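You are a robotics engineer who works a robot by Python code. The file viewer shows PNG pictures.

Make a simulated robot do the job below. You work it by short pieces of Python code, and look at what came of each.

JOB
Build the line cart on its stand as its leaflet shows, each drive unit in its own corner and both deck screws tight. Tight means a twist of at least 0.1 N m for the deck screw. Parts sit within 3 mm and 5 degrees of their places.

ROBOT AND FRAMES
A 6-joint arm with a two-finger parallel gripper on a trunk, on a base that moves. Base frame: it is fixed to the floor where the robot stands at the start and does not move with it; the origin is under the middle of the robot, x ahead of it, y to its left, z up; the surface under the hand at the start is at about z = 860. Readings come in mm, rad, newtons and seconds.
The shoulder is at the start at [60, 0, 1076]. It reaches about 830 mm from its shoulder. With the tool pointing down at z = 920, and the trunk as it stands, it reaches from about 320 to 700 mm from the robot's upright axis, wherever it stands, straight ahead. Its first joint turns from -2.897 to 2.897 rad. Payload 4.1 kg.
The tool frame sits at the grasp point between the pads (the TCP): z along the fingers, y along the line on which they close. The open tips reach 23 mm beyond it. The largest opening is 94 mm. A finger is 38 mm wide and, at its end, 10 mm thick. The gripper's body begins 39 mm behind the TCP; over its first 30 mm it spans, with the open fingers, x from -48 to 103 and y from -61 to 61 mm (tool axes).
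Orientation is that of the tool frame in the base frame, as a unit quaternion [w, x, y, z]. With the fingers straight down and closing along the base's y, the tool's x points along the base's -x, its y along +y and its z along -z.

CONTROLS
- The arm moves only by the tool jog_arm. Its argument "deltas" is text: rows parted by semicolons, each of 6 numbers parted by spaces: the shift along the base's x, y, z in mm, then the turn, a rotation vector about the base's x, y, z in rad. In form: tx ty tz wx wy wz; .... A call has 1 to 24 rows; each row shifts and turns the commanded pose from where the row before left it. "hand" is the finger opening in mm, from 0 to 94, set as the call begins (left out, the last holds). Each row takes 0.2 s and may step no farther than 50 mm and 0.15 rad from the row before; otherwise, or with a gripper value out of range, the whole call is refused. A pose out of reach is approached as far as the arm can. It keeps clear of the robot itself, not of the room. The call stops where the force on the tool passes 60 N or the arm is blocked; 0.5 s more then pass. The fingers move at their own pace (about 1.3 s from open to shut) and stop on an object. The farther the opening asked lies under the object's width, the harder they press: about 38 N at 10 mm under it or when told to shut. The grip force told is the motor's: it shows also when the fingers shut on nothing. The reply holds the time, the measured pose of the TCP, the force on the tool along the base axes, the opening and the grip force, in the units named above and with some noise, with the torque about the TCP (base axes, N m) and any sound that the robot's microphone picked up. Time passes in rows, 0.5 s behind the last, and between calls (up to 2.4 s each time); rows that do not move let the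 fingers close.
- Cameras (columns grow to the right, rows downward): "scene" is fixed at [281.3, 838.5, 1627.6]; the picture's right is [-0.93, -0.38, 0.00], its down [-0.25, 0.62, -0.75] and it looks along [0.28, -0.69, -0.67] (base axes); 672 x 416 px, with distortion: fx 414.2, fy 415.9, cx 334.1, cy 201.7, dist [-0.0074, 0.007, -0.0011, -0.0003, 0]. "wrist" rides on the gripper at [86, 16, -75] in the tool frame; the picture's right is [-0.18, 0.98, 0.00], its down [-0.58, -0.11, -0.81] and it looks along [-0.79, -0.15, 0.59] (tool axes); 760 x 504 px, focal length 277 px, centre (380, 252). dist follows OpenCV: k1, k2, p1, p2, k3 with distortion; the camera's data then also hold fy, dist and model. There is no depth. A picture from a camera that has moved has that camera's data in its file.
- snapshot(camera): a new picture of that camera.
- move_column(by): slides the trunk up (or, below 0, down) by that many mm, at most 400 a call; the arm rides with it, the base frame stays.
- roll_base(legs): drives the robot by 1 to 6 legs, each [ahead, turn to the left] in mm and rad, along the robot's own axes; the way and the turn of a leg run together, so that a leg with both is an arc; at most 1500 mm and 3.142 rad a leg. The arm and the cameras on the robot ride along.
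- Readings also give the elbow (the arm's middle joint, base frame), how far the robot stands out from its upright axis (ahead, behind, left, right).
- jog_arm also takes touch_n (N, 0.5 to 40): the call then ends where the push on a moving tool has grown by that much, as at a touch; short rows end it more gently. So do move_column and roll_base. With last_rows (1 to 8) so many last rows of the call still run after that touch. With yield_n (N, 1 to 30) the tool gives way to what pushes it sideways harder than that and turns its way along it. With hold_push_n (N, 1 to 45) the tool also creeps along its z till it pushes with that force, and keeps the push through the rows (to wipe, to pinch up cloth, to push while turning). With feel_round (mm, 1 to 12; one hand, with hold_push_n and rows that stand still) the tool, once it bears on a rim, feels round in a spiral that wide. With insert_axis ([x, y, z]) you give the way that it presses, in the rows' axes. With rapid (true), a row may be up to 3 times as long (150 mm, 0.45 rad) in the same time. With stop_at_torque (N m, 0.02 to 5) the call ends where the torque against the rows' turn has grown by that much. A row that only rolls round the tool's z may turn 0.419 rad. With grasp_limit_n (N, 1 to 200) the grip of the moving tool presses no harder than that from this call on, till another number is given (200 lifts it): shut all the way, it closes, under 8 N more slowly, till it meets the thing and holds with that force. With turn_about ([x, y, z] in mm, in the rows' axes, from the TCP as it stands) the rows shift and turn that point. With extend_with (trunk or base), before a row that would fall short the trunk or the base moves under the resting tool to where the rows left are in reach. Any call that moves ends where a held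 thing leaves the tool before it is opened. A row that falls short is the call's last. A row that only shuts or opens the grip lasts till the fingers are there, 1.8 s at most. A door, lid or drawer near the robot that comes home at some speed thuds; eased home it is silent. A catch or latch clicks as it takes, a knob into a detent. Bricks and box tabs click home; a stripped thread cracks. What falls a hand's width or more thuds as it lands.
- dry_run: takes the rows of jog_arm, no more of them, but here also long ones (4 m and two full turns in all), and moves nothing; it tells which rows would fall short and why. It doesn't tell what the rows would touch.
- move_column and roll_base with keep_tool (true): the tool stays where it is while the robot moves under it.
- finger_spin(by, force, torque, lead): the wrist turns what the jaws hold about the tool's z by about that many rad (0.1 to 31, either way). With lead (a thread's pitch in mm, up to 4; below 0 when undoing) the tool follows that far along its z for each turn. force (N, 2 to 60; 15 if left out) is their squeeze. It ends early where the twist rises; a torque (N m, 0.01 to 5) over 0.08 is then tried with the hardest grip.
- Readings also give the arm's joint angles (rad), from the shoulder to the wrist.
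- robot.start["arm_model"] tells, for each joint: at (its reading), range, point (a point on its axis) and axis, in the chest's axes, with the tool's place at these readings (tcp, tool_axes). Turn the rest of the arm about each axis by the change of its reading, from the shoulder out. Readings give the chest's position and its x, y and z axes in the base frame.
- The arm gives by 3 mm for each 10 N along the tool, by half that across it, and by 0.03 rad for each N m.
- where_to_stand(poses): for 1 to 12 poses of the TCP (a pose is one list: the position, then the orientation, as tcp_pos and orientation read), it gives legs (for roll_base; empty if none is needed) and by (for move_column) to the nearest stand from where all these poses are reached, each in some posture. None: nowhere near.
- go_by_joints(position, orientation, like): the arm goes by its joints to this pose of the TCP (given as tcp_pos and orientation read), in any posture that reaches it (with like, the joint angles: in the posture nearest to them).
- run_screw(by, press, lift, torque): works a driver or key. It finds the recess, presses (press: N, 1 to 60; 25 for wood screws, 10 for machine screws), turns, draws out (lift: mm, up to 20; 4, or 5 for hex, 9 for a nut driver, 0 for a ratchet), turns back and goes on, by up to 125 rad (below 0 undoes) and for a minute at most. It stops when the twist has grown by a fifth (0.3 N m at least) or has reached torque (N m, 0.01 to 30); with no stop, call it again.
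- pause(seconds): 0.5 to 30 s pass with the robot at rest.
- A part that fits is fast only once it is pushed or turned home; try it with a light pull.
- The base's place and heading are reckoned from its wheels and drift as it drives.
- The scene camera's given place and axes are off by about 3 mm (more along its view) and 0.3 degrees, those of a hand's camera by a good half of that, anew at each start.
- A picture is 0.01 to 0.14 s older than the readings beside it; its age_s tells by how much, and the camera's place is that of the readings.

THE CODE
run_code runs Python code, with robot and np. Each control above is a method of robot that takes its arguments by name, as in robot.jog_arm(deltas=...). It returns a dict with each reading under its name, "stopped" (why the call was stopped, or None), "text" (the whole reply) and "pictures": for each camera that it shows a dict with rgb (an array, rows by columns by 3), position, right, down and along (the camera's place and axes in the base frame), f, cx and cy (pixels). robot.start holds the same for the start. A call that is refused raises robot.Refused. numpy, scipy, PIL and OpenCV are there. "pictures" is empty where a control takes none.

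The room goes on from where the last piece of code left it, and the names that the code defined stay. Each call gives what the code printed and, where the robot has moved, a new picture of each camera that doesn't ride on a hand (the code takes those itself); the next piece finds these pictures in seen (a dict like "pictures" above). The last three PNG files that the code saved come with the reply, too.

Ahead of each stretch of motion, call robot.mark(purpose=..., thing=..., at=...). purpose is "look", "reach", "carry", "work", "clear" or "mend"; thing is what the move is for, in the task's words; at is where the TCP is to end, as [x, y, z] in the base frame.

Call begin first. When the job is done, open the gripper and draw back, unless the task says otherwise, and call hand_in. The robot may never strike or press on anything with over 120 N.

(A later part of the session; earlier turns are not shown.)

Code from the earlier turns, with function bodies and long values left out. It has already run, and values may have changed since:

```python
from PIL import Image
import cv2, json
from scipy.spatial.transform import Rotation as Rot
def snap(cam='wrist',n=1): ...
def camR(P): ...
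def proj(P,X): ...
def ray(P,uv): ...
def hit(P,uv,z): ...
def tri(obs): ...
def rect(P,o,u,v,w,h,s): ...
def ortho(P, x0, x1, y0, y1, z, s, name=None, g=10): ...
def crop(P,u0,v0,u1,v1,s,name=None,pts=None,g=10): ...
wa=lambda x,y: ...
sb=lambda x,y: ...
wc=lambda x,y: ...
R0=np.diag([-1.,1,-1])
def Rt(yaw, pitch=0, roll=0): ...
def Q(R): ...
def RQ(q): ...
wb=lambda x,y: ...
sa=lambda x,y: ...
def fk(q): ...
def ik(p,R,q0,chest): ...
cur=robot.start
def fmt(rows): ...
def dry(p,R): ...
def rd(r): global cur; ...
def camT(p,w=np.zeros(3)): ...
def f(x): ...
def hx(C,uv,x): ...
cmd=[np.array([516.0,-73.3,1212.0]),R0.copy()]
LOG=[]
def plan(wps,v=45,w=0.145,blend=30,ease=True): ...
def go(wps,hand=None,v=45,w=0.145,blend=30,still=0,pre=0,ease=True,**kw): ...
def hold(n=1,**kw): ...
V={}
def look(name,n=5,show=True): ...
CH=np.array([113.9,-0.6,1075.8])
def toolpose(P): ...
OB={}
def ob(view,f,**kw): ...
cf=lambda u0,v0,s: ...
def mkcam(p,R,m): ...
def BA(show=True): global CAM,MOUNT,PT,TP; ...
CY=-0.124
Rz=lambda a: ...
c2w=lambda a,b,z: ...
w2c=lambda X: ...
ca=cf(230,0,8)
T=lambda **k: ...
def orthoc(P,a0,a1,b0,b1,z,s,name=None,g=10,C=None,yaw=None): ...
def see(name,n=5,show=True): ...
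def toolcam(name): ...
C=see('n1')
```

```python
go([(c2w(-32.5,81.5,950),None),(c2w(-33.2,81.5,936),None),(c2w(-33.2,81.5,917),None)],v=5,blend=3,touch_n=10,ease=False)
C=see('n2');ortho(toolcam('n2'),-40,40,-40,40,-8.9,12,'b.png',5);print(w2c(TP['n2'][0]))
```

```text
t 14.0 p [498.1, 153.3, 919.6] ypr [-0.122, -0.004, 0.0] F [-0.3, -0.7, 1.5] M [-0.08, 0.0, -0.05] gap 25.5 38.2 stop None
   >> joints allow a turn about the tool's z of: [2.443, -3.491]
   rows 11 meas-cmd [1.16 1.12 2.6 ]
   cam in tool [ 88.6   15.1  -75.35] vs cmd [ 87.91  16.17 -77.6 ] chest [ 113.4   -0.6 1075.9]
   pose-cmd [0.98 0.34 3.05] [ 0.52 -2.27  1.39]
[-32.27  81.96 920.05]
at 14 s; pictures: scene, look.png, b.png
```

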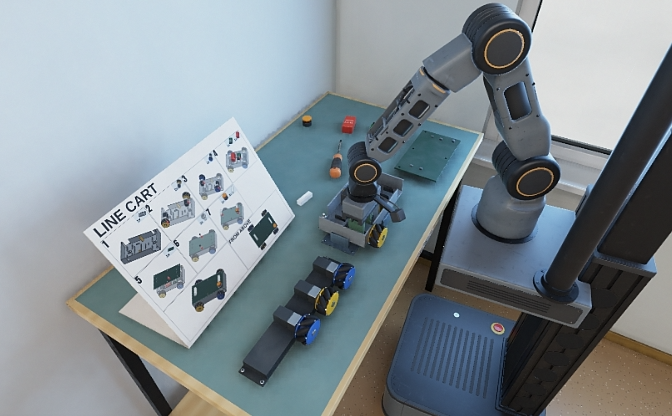

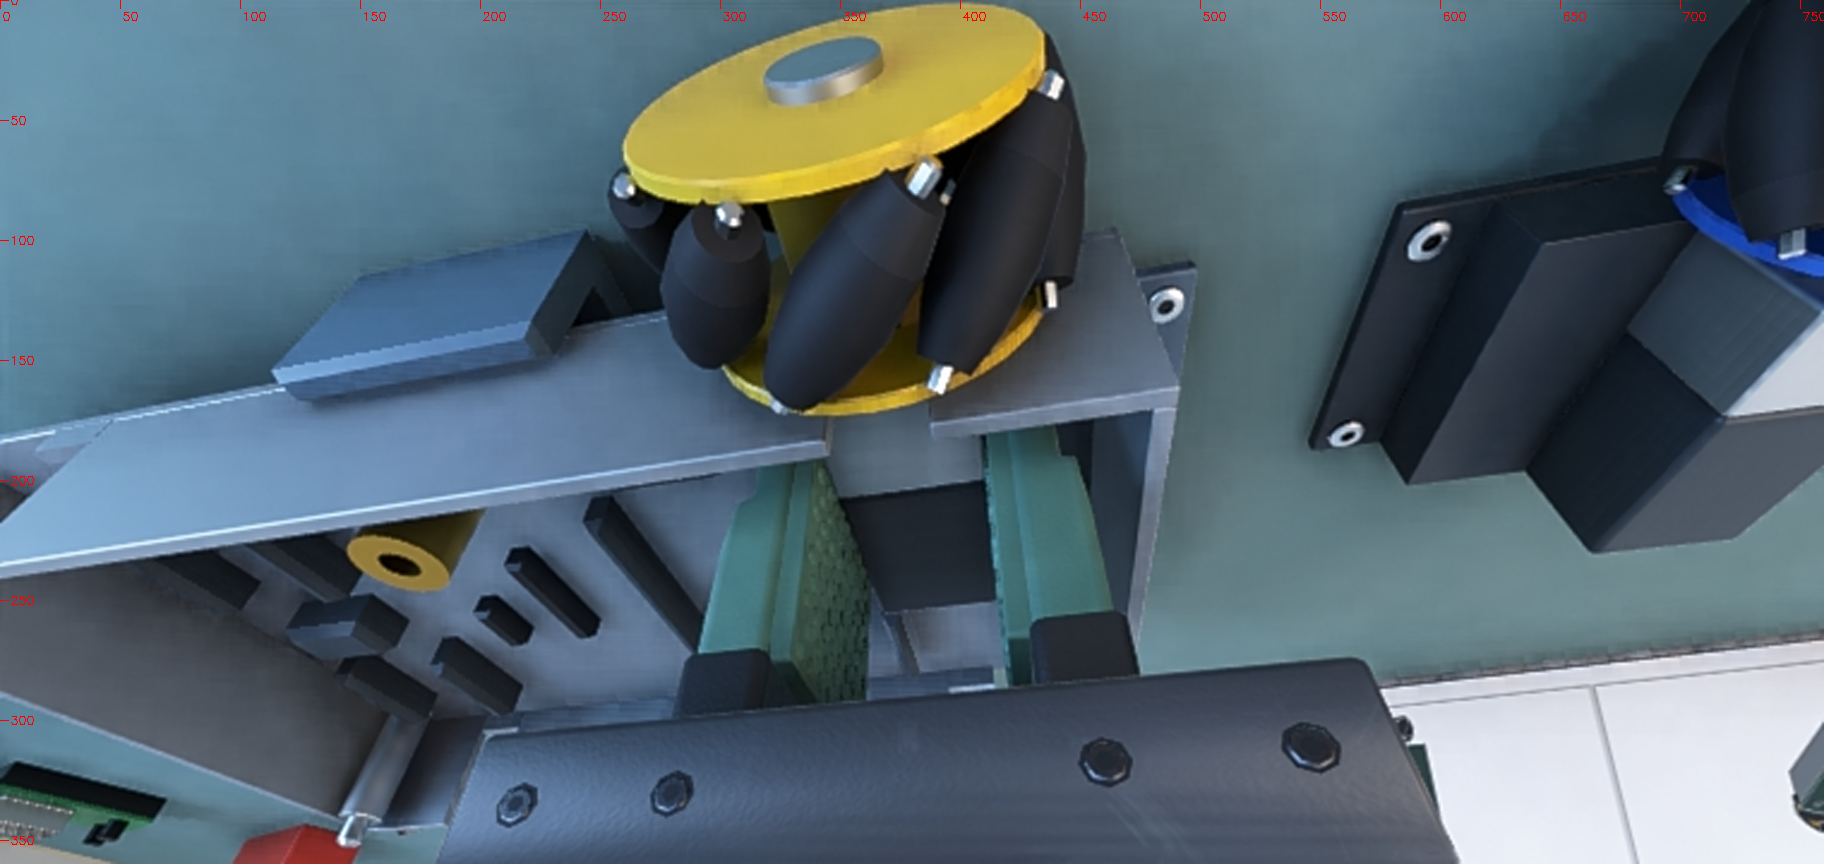

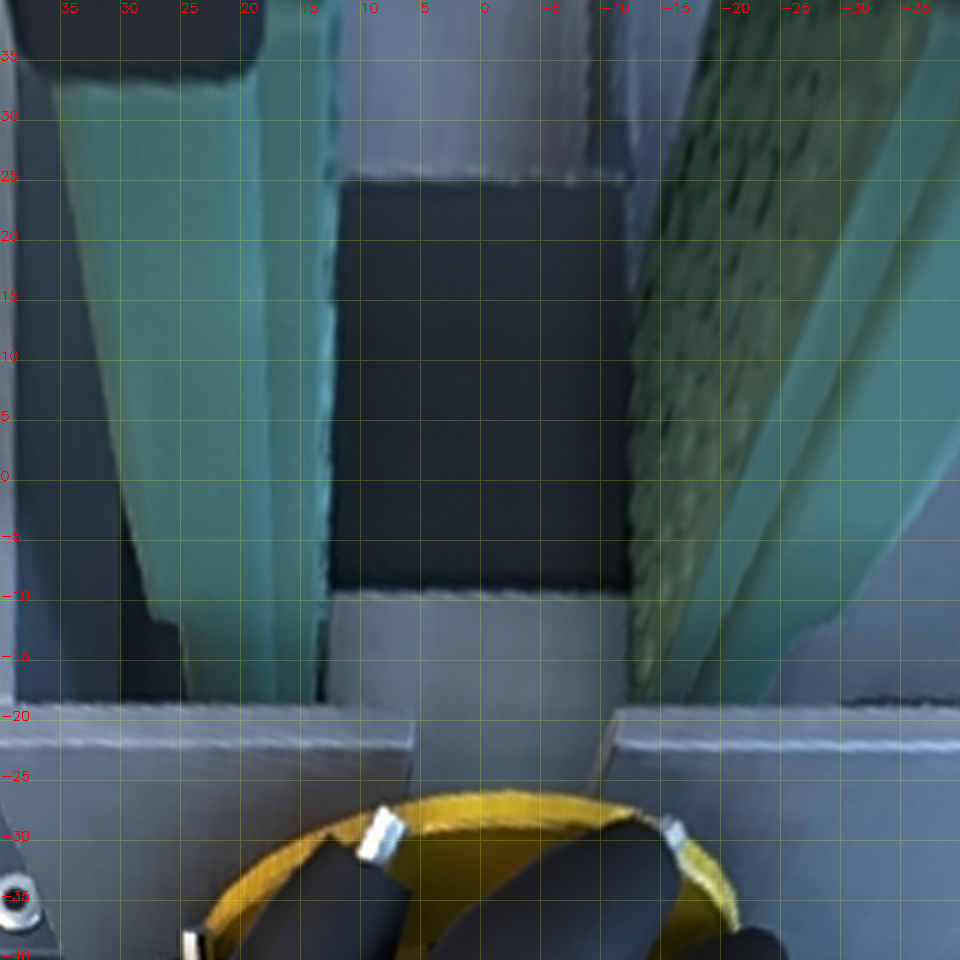

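```python
robot.mark(purpose='work',thing='yellow drive unit',at=c2w(-32.7,82,919).tolist())
go([(cmd[0]+[0,0,-7],None)],v=2.5,ease=False,still=2)
C=see('n3',show=False);ortho(toolcam('n3'),-40,40,-40,40,-8.9,12,'b.png',5);print(w2c(TP['n3'][0]))
```

```text
t 15.1 p [498.1, 153.3, 919.6] ypr [-0.122, -0.004, -0.002] F [-2.1, -0.5, 22.2] M [-0.16, 0.16, 0.0] gap 25.5 38.4 stop None
   >> mean force: [-2.61, -1.16, 21.8] | joints allow a turn about the tool's z of: [2.443, -3.491]
   rows 5 meas-cmd [1.16 1.12 9.6 ]
   cam in tool [ 88.6   15.05 -75.29] vs cmd [ 87.92  16.27 -84.5 ] chest [ 112.2    0.4 1075.3]
   pose-cmd [1.28 0.41 9.96] [-0.87 -2.07  1.28]
[-31.98  82.06 919.96]
at 15 s; pictures: scene, b.png
```

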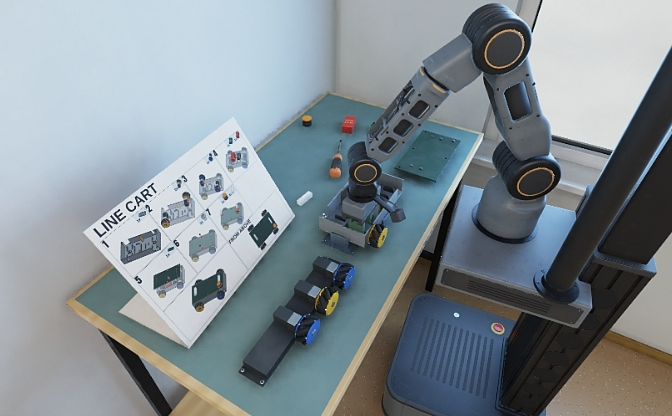

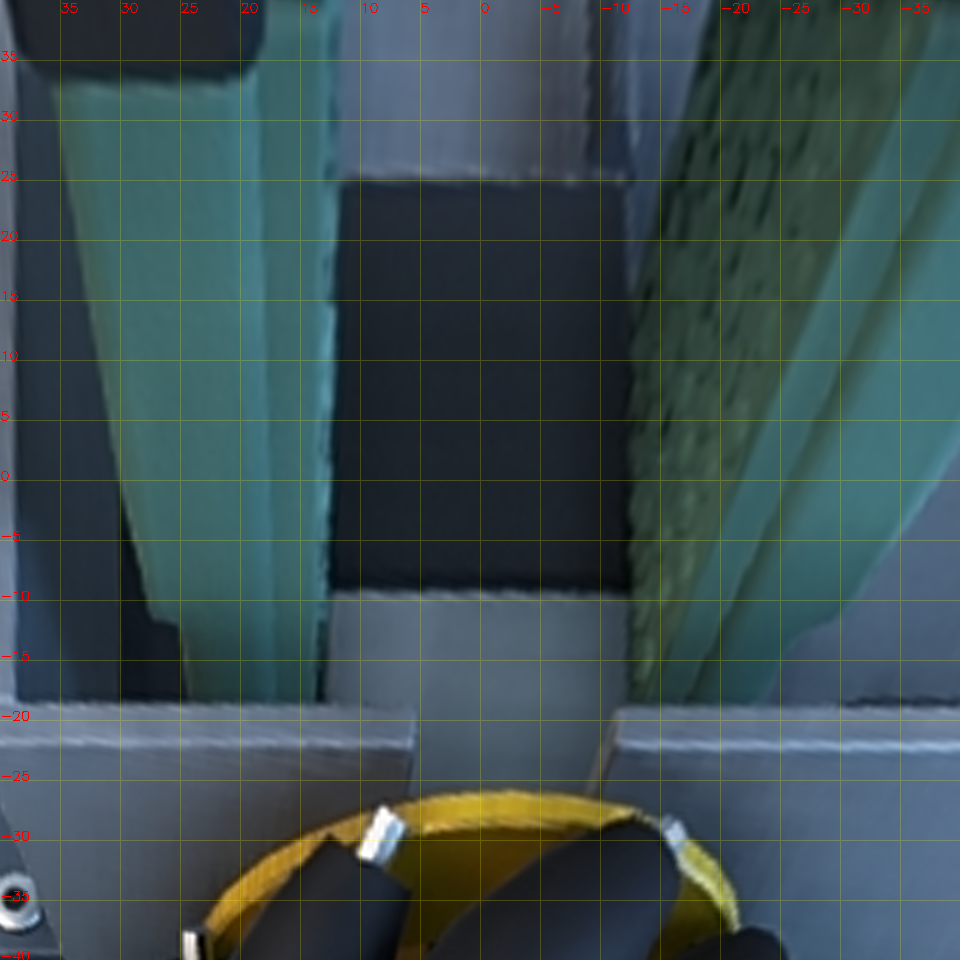

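```python
lk=cf(0,0,2.4)
print(tri([(CAM['n1'],lk(1421,341)),(CAM['n2'],lk(1525,470)),(CAM['c1'],lk(1556,163)),(CAM['W0'],wb(415,774))]),tri([(CAM['n1'],lk(1466,396)),(CAM['n2'],lk(1594,553)),(CAM['c1'],lk(1594,189)),(CAM['W0'],wb(508,848))]))
go([(np.r_[cmd[0][:2],921],None)],v=5,ease=False,still=3)
C=see('n4',show=False);print(w2c(TP['n4'][0]))
def diff(a,b,name='d.png'):
    A=V[a]['rgb'].mean(2);B=V[b]['rgb'].mean(2);im=np.dstack([A,B,B]).astype(np.uint8)[:360]
    Image.fromarray(cv2.resize(im,None,fx=2.4,fy=2.4,interpolation=cv2.INTER_CUBIC)).save(name)
diff('n3','n4')
```

```text
(array([554.53, 279.74, 880.4 ]), [[1.3, 0.3], [1.8, 0.4], [-1.0, -0.6], [-0.7, 0.2]]) (array([553.42, 278.85, 905.35]), [[0.5, 0.4], [-0.1, -0.1], [-0.2, 0.1], [-0.1, -0.2]])
t 16.4 p [497.8, 152.9, 922.5] ypr [-0.122, -0.002, 0.0] F [0.7, 0.0, -1.8] M [-0.02, 0.02, 0.02] gap 25.5 38.3 stop None
   >> mean force: [-0.25, -0.22, -1.62] | joints allow a turn about the tool's z of: [2.443, -3.491]
   rows 6 meas-cmd [0.86 0.72 1.5 ]
   cam in tool [ 87.17  16.19 -73.37] vs cmd [ 86.58  16.84 -74.7 ] chest [ 113.3    0.5 1077. ]
   pose-cmd [1.33 0.15 1.17] [ 1.35 -0.51  0.04]
[-31.9   81.81 922.17]
at 16 s; pictures: scene, d.png
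```

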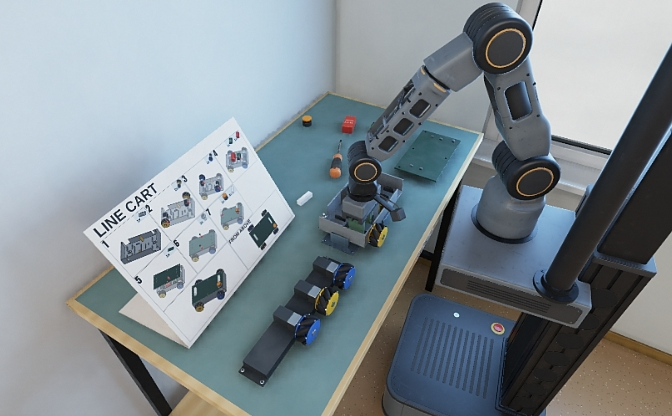

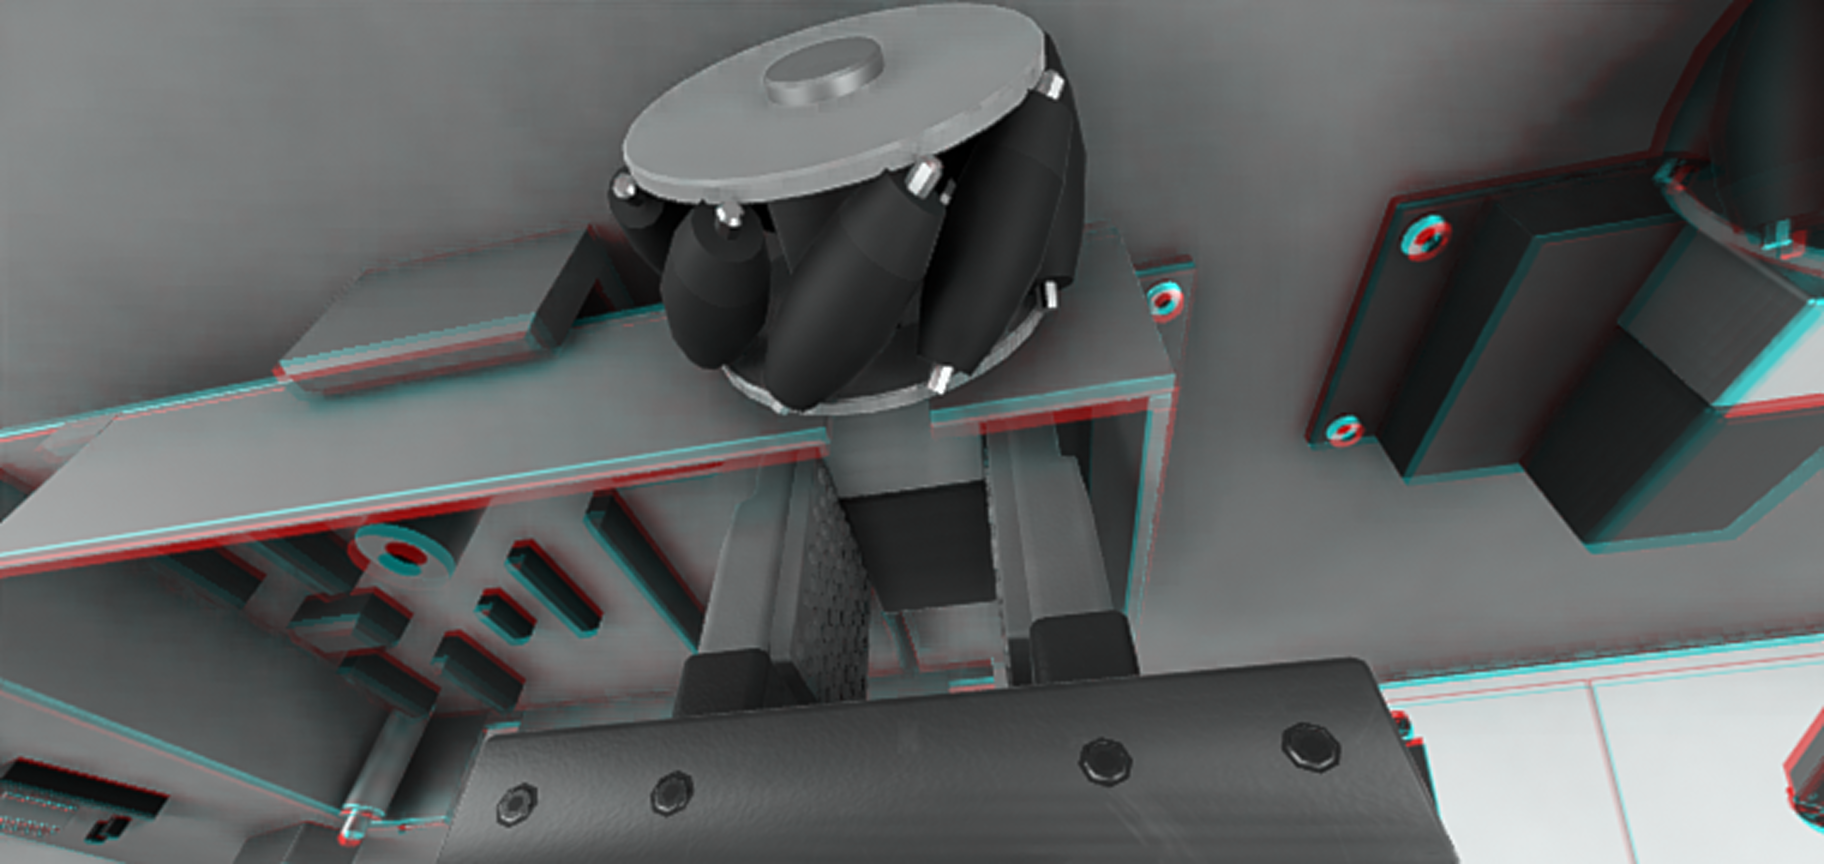

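```python
def gam(P,g=.6): Q_=dict(P);Q_['rgb']=(255*(P['rgb']/255.)**g).astype(np.uint8);return Q_
crop(gam(V['n1']),30,110,320,300,6,'a.png');crop(gam(V['n2']),0,150,310,360,6,'b.png');crop(gam(V['n1']),500,0,760,180,7,'c.png');
```

```text
at 16 s; pictures: a.png, b.png, c.png
```

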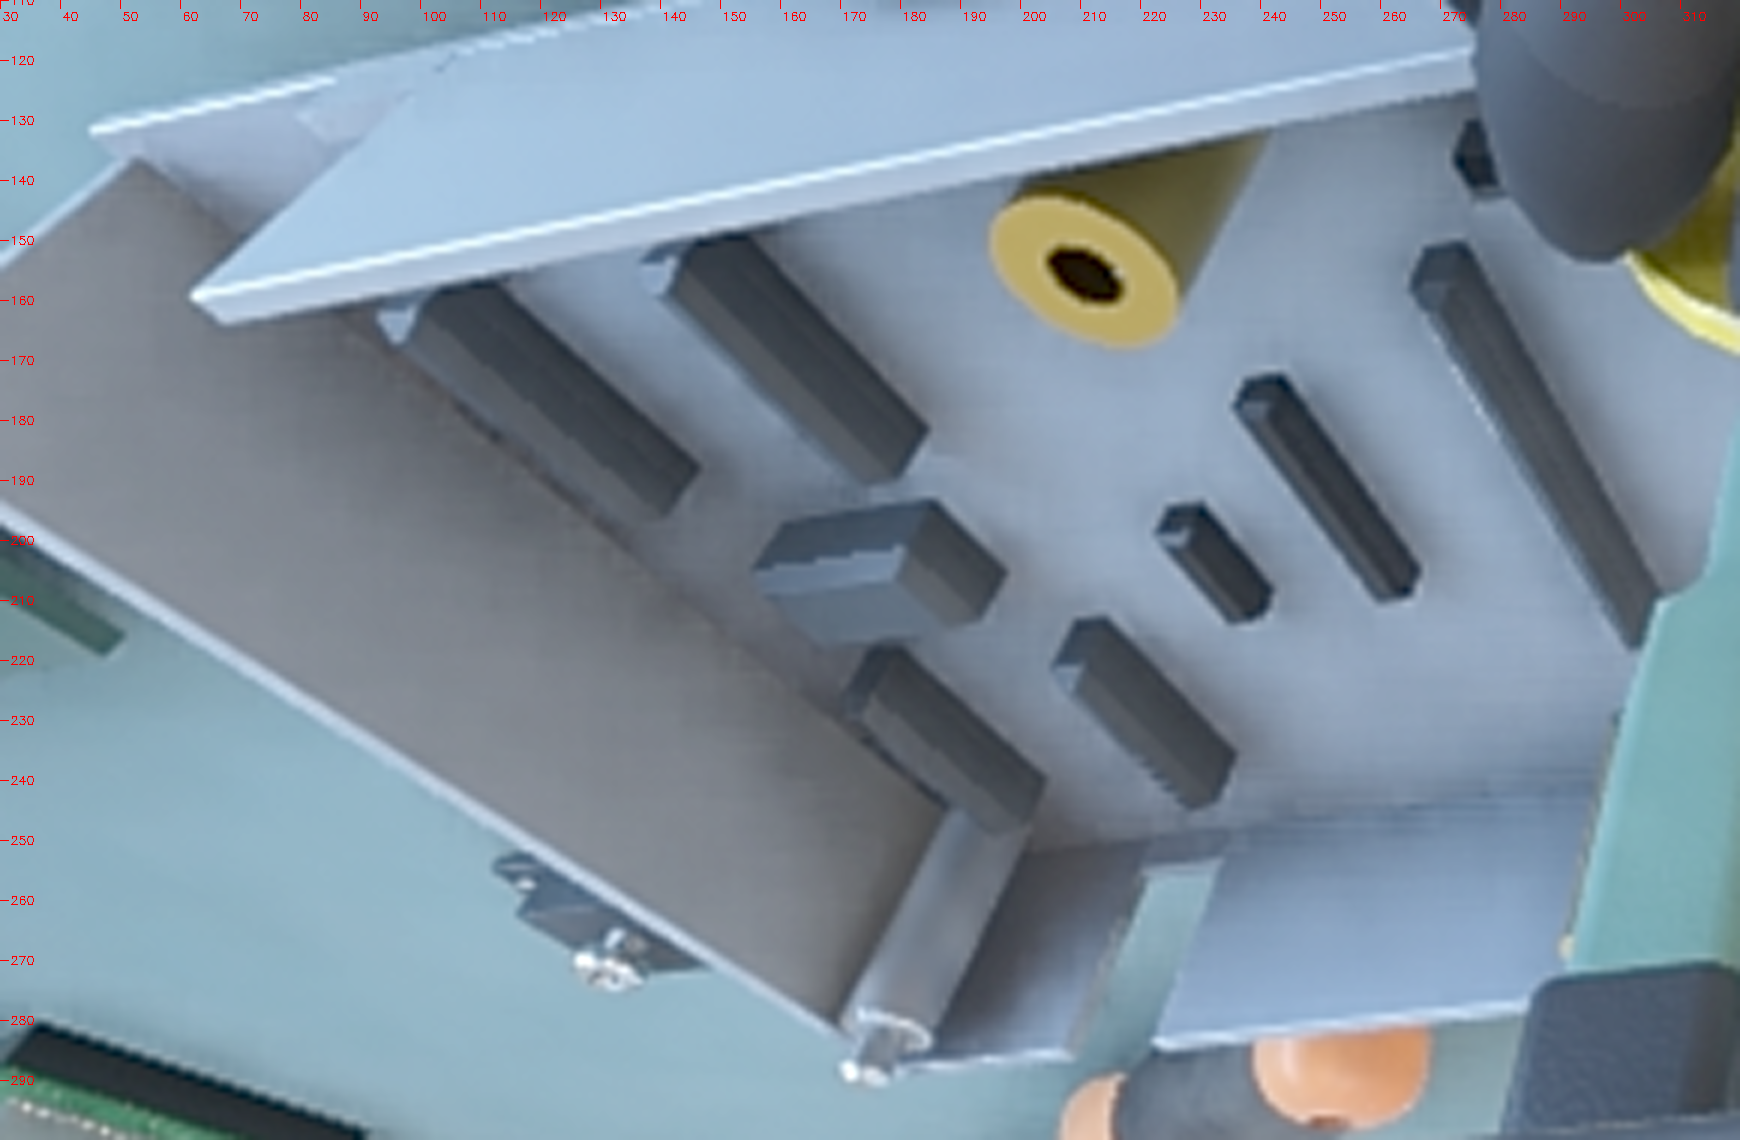

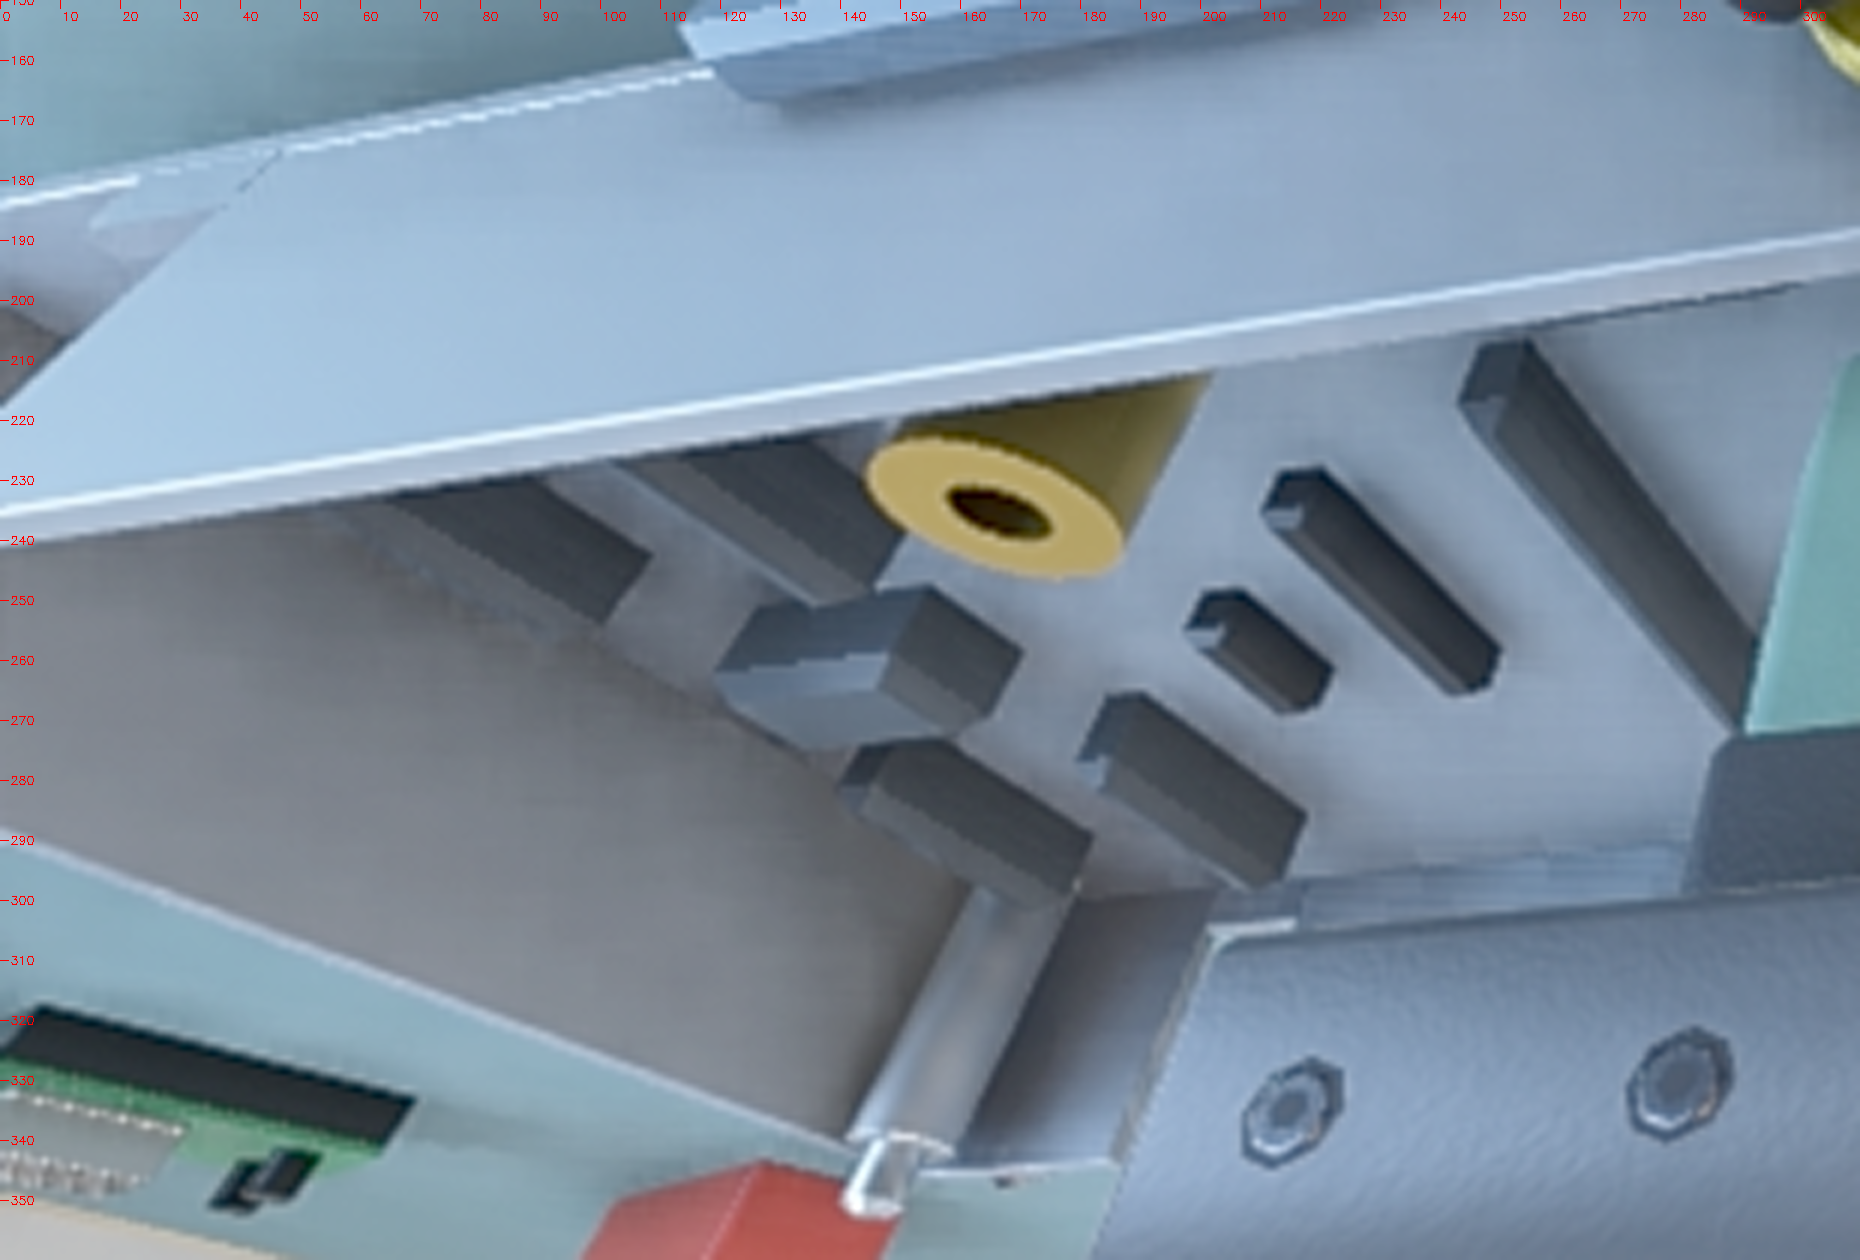

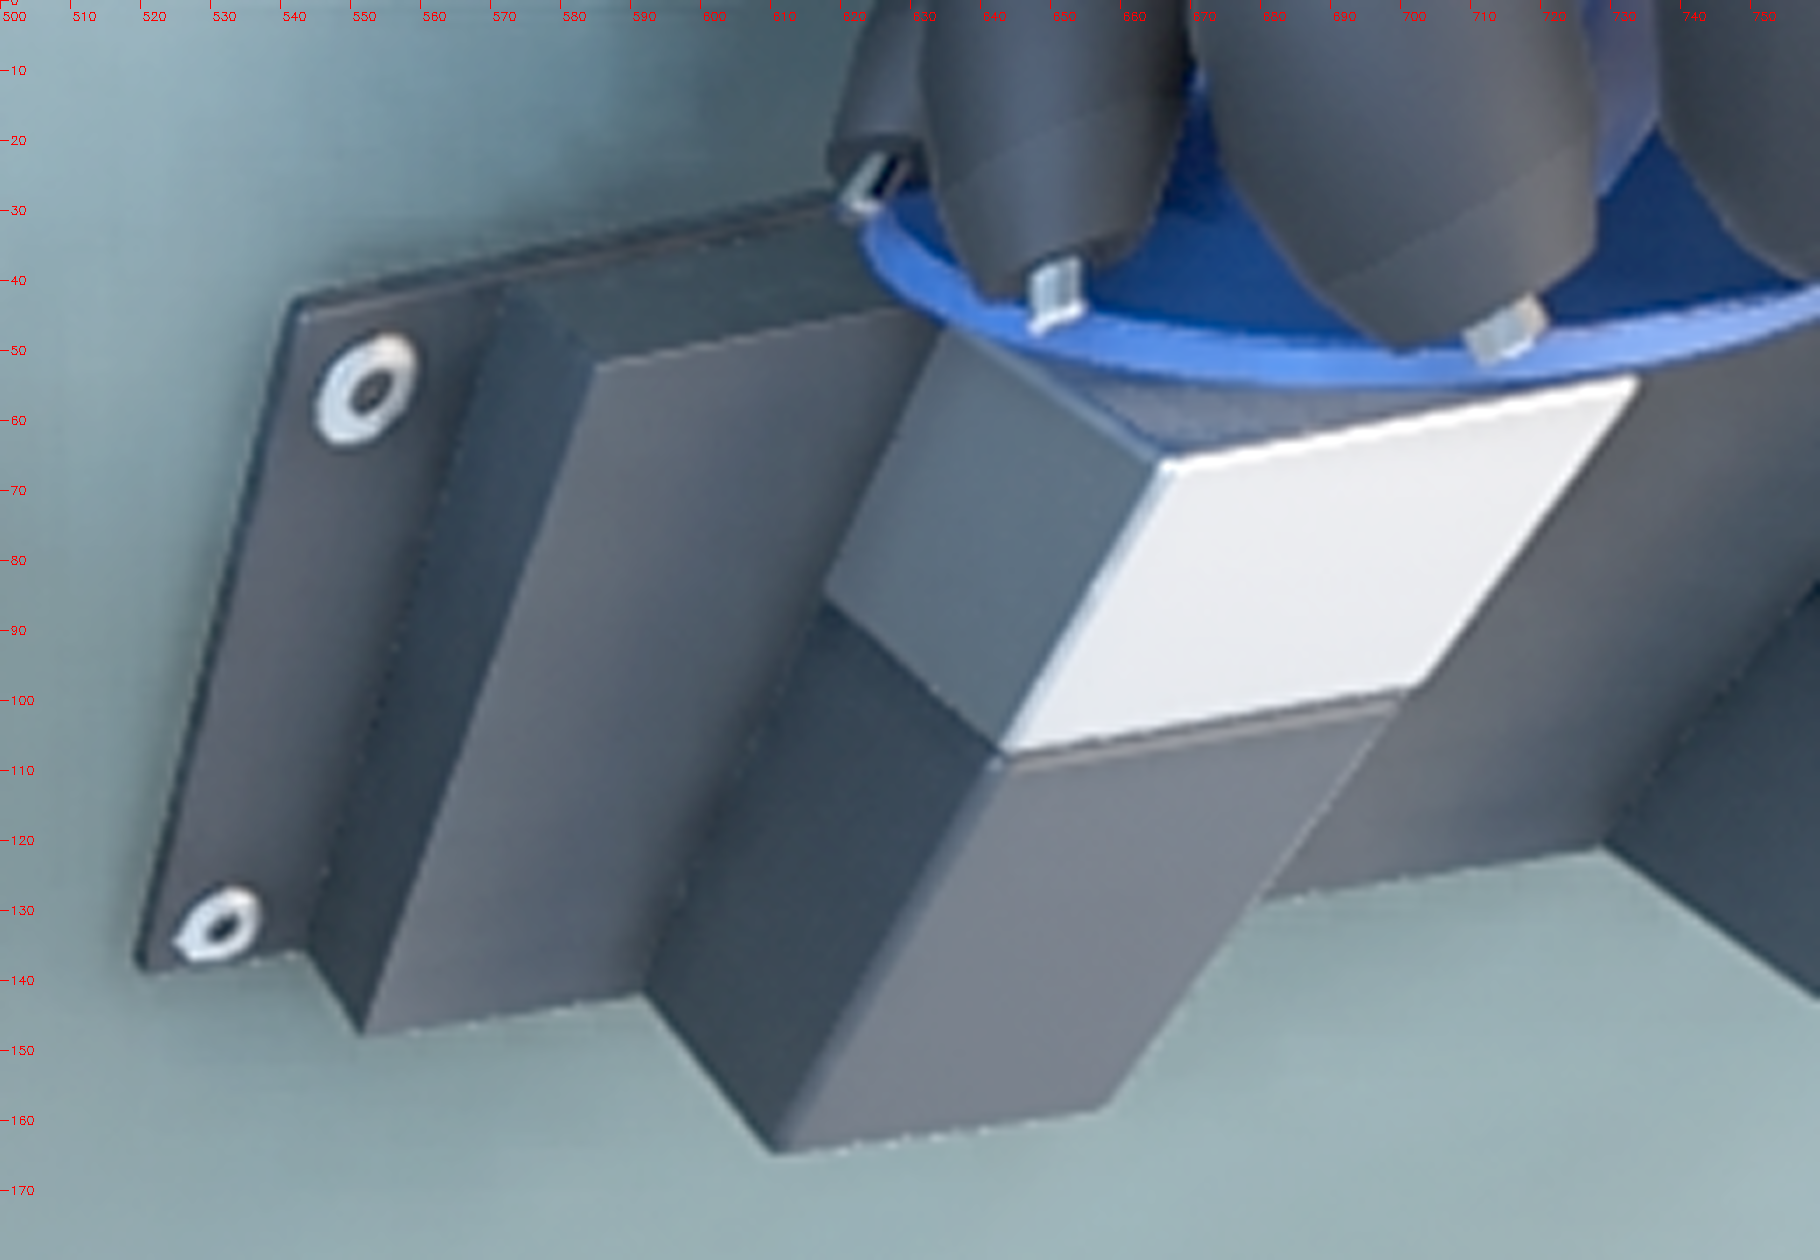

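```python
ob('n1',cf(30,110,6),postN=(1087,274),wallN_R=(207,309),blkR1=(934,500),blkR2=(1008,572),ribNRi=(930,429),ribNRo=(701,466),ribFRi0=(1104,617),ribFRi1=(1238,754),ribFRo1=(1047,778),hL0=(1283,372),hL1=(1421,569),hS0=(1200,502),hS1=(1274,592),hL0r=(1251,375),hS0r=(1169,506),bR0=(1465,241),wallF_R=(1155,1046),blkRt=(893,580),screwL=(608,973),hSt=(1228,625),hLt=(1382,603),flo=(135,157))
ob('n2',cf(0,150,6),postN=(1000,512),blkR1=(932,586),blkR2=(1023,654),ribNRo=(654,554),ribFRi0=(1143,691),ribFRi1=(1308,817),ribFRo1=(1092,833),hL0=(1322,466),hL1=(1502,651),hS0=(1241,588),hS1=(1334,670),hL0r=(1279,471),hS0r=(1202,592),bR0=(1529,338),blkRt=(876,686),hSt=(1281,714),hLt=(1452,695))
ob('c1',ca,blkR1=(797,911),hL0=(1214,745),hL0r=(1177,753),hS0=(1069,915),hS0r=(1034,921),ribFRi0=(906,1071),bR0=(1460,583),flo=(213,480))
ob('n1',cf(500,0,7),rs1=(222,927),b1g1=(998,758),b1g2=(1420,684),b1g3=(1643,374),b1g4=(1158,456),b1m1=(774,1155),b1m2=(1106,1107),b1gb=(823,596),rk1=(361,1036),rk2=(597,367),rs2=(371,391))
ob('n2',lk,rs1=(1347,434),rs2=(1431,242),b1m1=(1594,553),b1m2=(1733,539),b1g1=(1724,417),b1gb=(1627,330),rk1=(1411,485),rk2=(1543,243),cornerNL=(1178,387),wallN_L=(826,449))
ob('W0',wb,rk1=(241,787),rk2=(520,344),rs2=(366,352),b1gb=(592,503));ob('c1',lk,rk1=(1480,175),b1gb=(1615,42))
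BA(False)
for k in 'postN postF blkR1 blkR2 blkRt ribNRo ribFRi0 ribFRi1 ribFRo1 hL0 hL0r hL1 hLt hS0 hS0r hS1 hSt bR0 flo b1g1 b1gb b1m1 rk1 rk2 wallN_L wallN_R wallF_L wallF_R'.split(): print(k,w2c(PT[k]),'%.1f'%max(np.abs(proj(CAM[v],PT[k][None])[0]-uv).max() for v,uv in OB[k].items()))
print(w2c(TP['n2'][0]),PT['screwL'],PT['screwR'])
```

```text
mount [ 87.22  14.84 -73.5 ] [ 1.3   0.22 -2.47] [ 18.57  22.89 -28.97   0.93] S [ 0.67  4.26 -1.64] [ 2.6   1.4  -2.04] cost 116.6091856376707 205
  W0 [ 1.01 -0.06 -0.1 ] [-0.03 -0.15  0.23]
  W1 [-0.1  -0.27 -0.15] [-0.44  0.21 -0.61]
  c1 [-0.11  0.04 -0.04] [-0.78  0.01 -0.37]
  n1 [0.14 0.03 0.32] [0.56 0.1  1.21]
  n2 [0.06 0.17 0.02] [ 0.49  0.17 -0.17]
  y2a [-0.1  -0.02 -0.01] [-0.06 -0.05 -0.16]
postN [-53.11   0.15 924.3 ] 0.3
postF [ 52.5   -0.31 924.48] 0.3
blkR1 [ -6.43 -71.15 885.55] 0.4
blkR2 [  5.6  -70.08 886.46] 0.1
blkRt [ -3.63 -74.47 896.27] 0.1
ribNRo [-15.94 -96.02 884.91] 0.1
ribFRi0 [ 16.17 -64.18 885.32] 0.2
ribFRi1 [ 44.58 -62.46 886.73] 0.0
ribFRo1 [ 45.98 -96.31 884.95] 0.3
hL0 [-16.   -17.63 885.53] 0.3
hL0r [-16.18 -21.95 885.57] 0.7
hL1 [ 15.19 -17.07 886.42] 0.0
hLt [ 14.78 -21.   892.15] 0.2
hS0 [ -0.12 -38.64 885.81] 0.2
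hS0r [ -0.32 -42.99 885.9 ] 0.1
hS1 [ 16.08 -38.95 885.61] 0.0
hSt [ 15.74 -43.41 891.24] 0.1
bR0 [-27.85  11.44 885.46] 0.1
flo [ -62.29 -116.09  886.67] 0.3
b1g1 [-27.56 213.47 905.92] 0.9
b1gb [-27.75 213.45 881.1 ] 0.4
b1m1 [  6.29 213.36 906.17] 0.5
rk1 [  7.63 190.35 880.6 ] 0.7
rk2 [-47.42 190.23 880.07] 0.2
wallN_L [-63.47  74.82 924.44] 0.5
wallN_R [-63.58 -75.1  923.89] 0.3
wallF_L [ 62.78  74.11 925.16] 0.3
wallF_R [ 63.   -75.21 924.32] 0.3
[-32.23  82.13 920.07] [ 572.97 -123.19  892.48] [ 574.97 -158.17  883.75]
at 16 s; pictures: none, as the robot has not moved
```

```python
OB['screwR']['n1']=OB['screwL'].pop('n1');BA(False)
robot.mark(purpose='work',thing='yellow drive unit',at=c2w(-32.7,82,920).tolist())
go([(c2w(-33.6,81.8,934),None)],v=8)
go([(c2w(-33.6,81.8,915),None)],v=2,touch_n=2,ease=False)
C=see('n5',show=False);print(w2c(TP['n5'][0]))
```

```text
mount [ 87.21  14.9  -73.37] [ 0.94  0.79 -2.91] [ 18.57  22.89 -28.9    0.91] S [-0.05  3.11 -0.63] [ 1.04  1.74 -3.07] cost 35.89587115794789 205
  W0 [ 0.8  -0.02 -0.05] [-0.03 -0.18  0.33]
  W1 [ 0.04 -0.21 -0.19] [-0.57 -0.13  0.07]
  c1 [-0.21  0.03 -0.11] [-0.54 -0.03 -0.33]
  n1 [0.09 0.02 0.36] [0.4  0.37 0.39]
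  n2 [0.02 0.09 0.06] [ 0.45  0.2  -0.57]
  y2a [-0.03  0.02 -0.04] [-0.04 -0.06  0.1 ]
t 17.2 p [497.1, 154.3, 936.3] ypr [-0.122, -0.002, 0.0] F [0.5, -0.1, -1.1] M [0.0, -0.05, 0.02] gap 25.5 38.2 stop None
   >> joints allow a turn about the tool's z of: [2.443, -3.491]
   rows 2 meas-cmd [0.52 1.77 2.3 ]
t 18.7 p [497.3, 153.5, 928.6] ypr [-0.122, -0.002, 0.0] F [-1.2, -0.3, -1.1] M [0.01, -0.03, -0.04] gap 25.5 37.9 stop stopped in row 5: the force on the tool changed by as much as was asked; the commanded pose now lies on the row's line, as far along as the tool got
   >> joints allow a turn about the tool's z of: [2.443, -3.491] | stopped in row 5: the force on the tool changed by as much as was asked; the commanded pose now lies on the row's line, as far along as the tool got
   rows 10 meas-cmd [0. 0. 0.]
   cam in tool [ 87.65  16.03 -75.67] vs cmd [ 87.65  16.03 -75.67] chest [ 113.4    0.6 1077.1]
   pose-cmd [ 0.12 -0.68  0.78] [ 1.71  0.7  -0.75]
[-32.8   82.2  929.38]
at 19 s; pictures: scene
```

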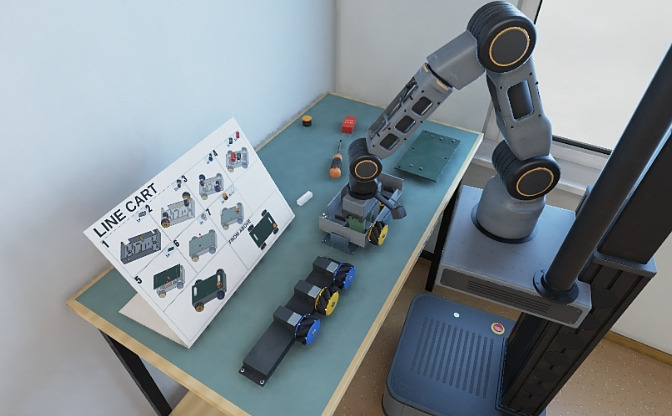

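```python
cmd[0]=c2w(-33.6,81.8,928.8);cmd[1]=Rt(CY)
import re
def go(wps,hand=None,v=45,w=0.145,blend=30,still=0,pre=0,ease=True,**kw):
    rows,p,R=plan(wps,v,w,blend,ease)
    rows=np.r_[np.zeros((pre,6)),rows,np.zeros((still,6))]
    for i in range(0,len(rows),24):
        a=dict(kw)
        if hand is not None and i==0: a['hand']=hand
        r=robot.jog_arm(deltas=fmt(rows[i:i+24]),**a)
        if r['stopped']: break
    rd(r)
    if r['stopped']:
        m=(np.array(r['tcp_pos'])+fk(r['joint angles'])[0]+CH)/2
        k=re.search(r'row (\d+)',r['stopped']);k=i+int(k.group(1)) if k else len(rows)
        best=(1e9,);pp=cmd[0].copy();RR=cmd[1]
        for row in rows[:k]:
            for t in np.linspace(0,1,21):
                d=np.linalg.norm(pp+t*row[:3]-m)
                if d<best[0]: best=(d,pp+t*row[:3],Rot.from_rotvec(t*row[3:]).as_matrix()@RR)
            pp=pp+row[:3];RR=Rot.from_rotvec(row[3:]).as_matrix()@RR
        cmd[0],cmd[1]=best[1:]
    else: cmd[0]=p;cmd[1]=R
    print('   rows',len(rows),'cmd',cmd[0],'fk',fk(r['joint angles'])[0]+CH)
    LOG.append((cmd[0].copy(),cmd[1].copy(),r));return r
def rd(r):
    global cur
    cur=r
    R=RQ(r['orientation']);e=Rot.from_matrix(R@R0.T).as_euler('ZYX')
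    print('t',r['t'],'p',r['tcp_pos'],'ypr',e.round(3).tolist(),'F',r['contact_force'],'M',r['moment'],'gap',r['finger_gap'],r['gripper_force'])
    known=('t:','tcp_pos','orientation','contact_force','moment','finger_gap','gripper_force','joint angles','elbow','trunk travel','robot x','stands out','chest','joints allow')
    ex=[l for l in r['text'].split('\n') if not l.startswith(known)]
    if ex: print('   >>',' | '.join(ex))
    return r
for z in (926,923.5,921,918.5):
    go([(np.r_[cmd[0][:2],z],None)],v=3,still=2)
```

```text
t 19.4 p [496.3, 153.7, 926.1] ypr [-0.122, -0.002, 0.0] F [0.2, 0.1, -1.3] M [-0.01, -0.02, -0.03] gap 25.5 37.4
   >> mean force: [0.38, -0.14, -1.95]
   rows 3 cmd [496.58 152.53 926.  ] fk [498.15 151.47 926.77]
t 20.1 p [496.6, 152.8, 924.1] ypr [-0.122, -0.002, 0.0] F [-0.1, -0.1, -0.7] M [0.0, 0.01, -0.01] gap 25.5 38.2
   >> mean force: [-0.25, -0.6, -1.93]
   rows 3 cmd [496.58 152.53 923.5 ] fk [497.93 151.36 924.04]
t 20.8 p [497.6, 154.2, 921.6] ypr [-0.122, -0.002, 0.0] F [-1.0, 0.4, -1.2] M [-0.06, -0.04, -0.03] gap 25.5 37.5
   >> mean force: [-0.11, -0.6, -1.81]
   rows 3 cmd [496.58 152.53 921.  ] fk [498.08 151.54 920.82]
t 21.5 p [497.1, 153.4, 920.5] ypr [-0.122, -0.002, -0.002] F [-0.6, -0.3, 1.8] M [-0.04, 0.05, 0.01] gap 25.5 37.4
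   >> mean force: [-0.61, -0.22, 1.54]
   rows 3 cmd [496.58 152.53 918.5 ] fk [498.41 151.59 919.96]
at 22 s; pictures: scene
```

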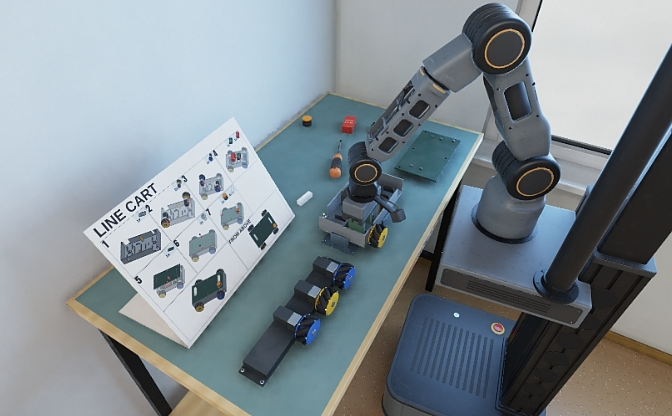

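```python
go([(np.r_[cmd[0][:2],905],None)],v=4,still=3)
see('n6',show=False)
go([(np.r_[cmd[0][:2],920.3],None)],v=5,still=4)
see('n7',show=False);diff('n6','n7');diff('n3','n6','e.png')
```

```text
t 23.2 p [497.1, 153.4, 920.4] ypr [-0.122, -0.004, -0.002] F [-4.1, -0.9, 37.2] M [-0.22, 0.27, -0.03] gap 25.5 37.2
   >> mean force: [-3.12, -2.22, 37.81]
   rows 8 cmd [496.58 152.53 905.  ] fk [499.66 152.53 918.75]
   cam in tool [ 87.14  13.73 -73.28] vs cmd [ 87.05  14.62 -88.3 ] chest [ 111.    -0.3 1075.2]
   pose-cmd [ 1.35 -0.22 14.6 ] [-1.67 -2.42  1.44]
t 25.1 p [497.9, 153.5, 921.7] ypr [-0.122, -0.002, 0.0] F [0.4, -0.5, -1.9] M [0.0, -0.03, -0.02] gap 25.5 38.2
   >> mean force: [-0.7, -0.3, -1.63]
   rows 9 cmd [496.58 152.53 920.3 ] fk [498.37 151.57 920.68]
   cam in tool [ 87.3   16.38 -74.57] vs cmd [ 86.28  17.33 -75.8 ] chest [ 113.6    0.9 1076.3]
   pose-cmd [1.52 0.41 1.25] [ 1.02 -1.23  0.88]
at 25 s; pictures: scene, d.png, e.png
```

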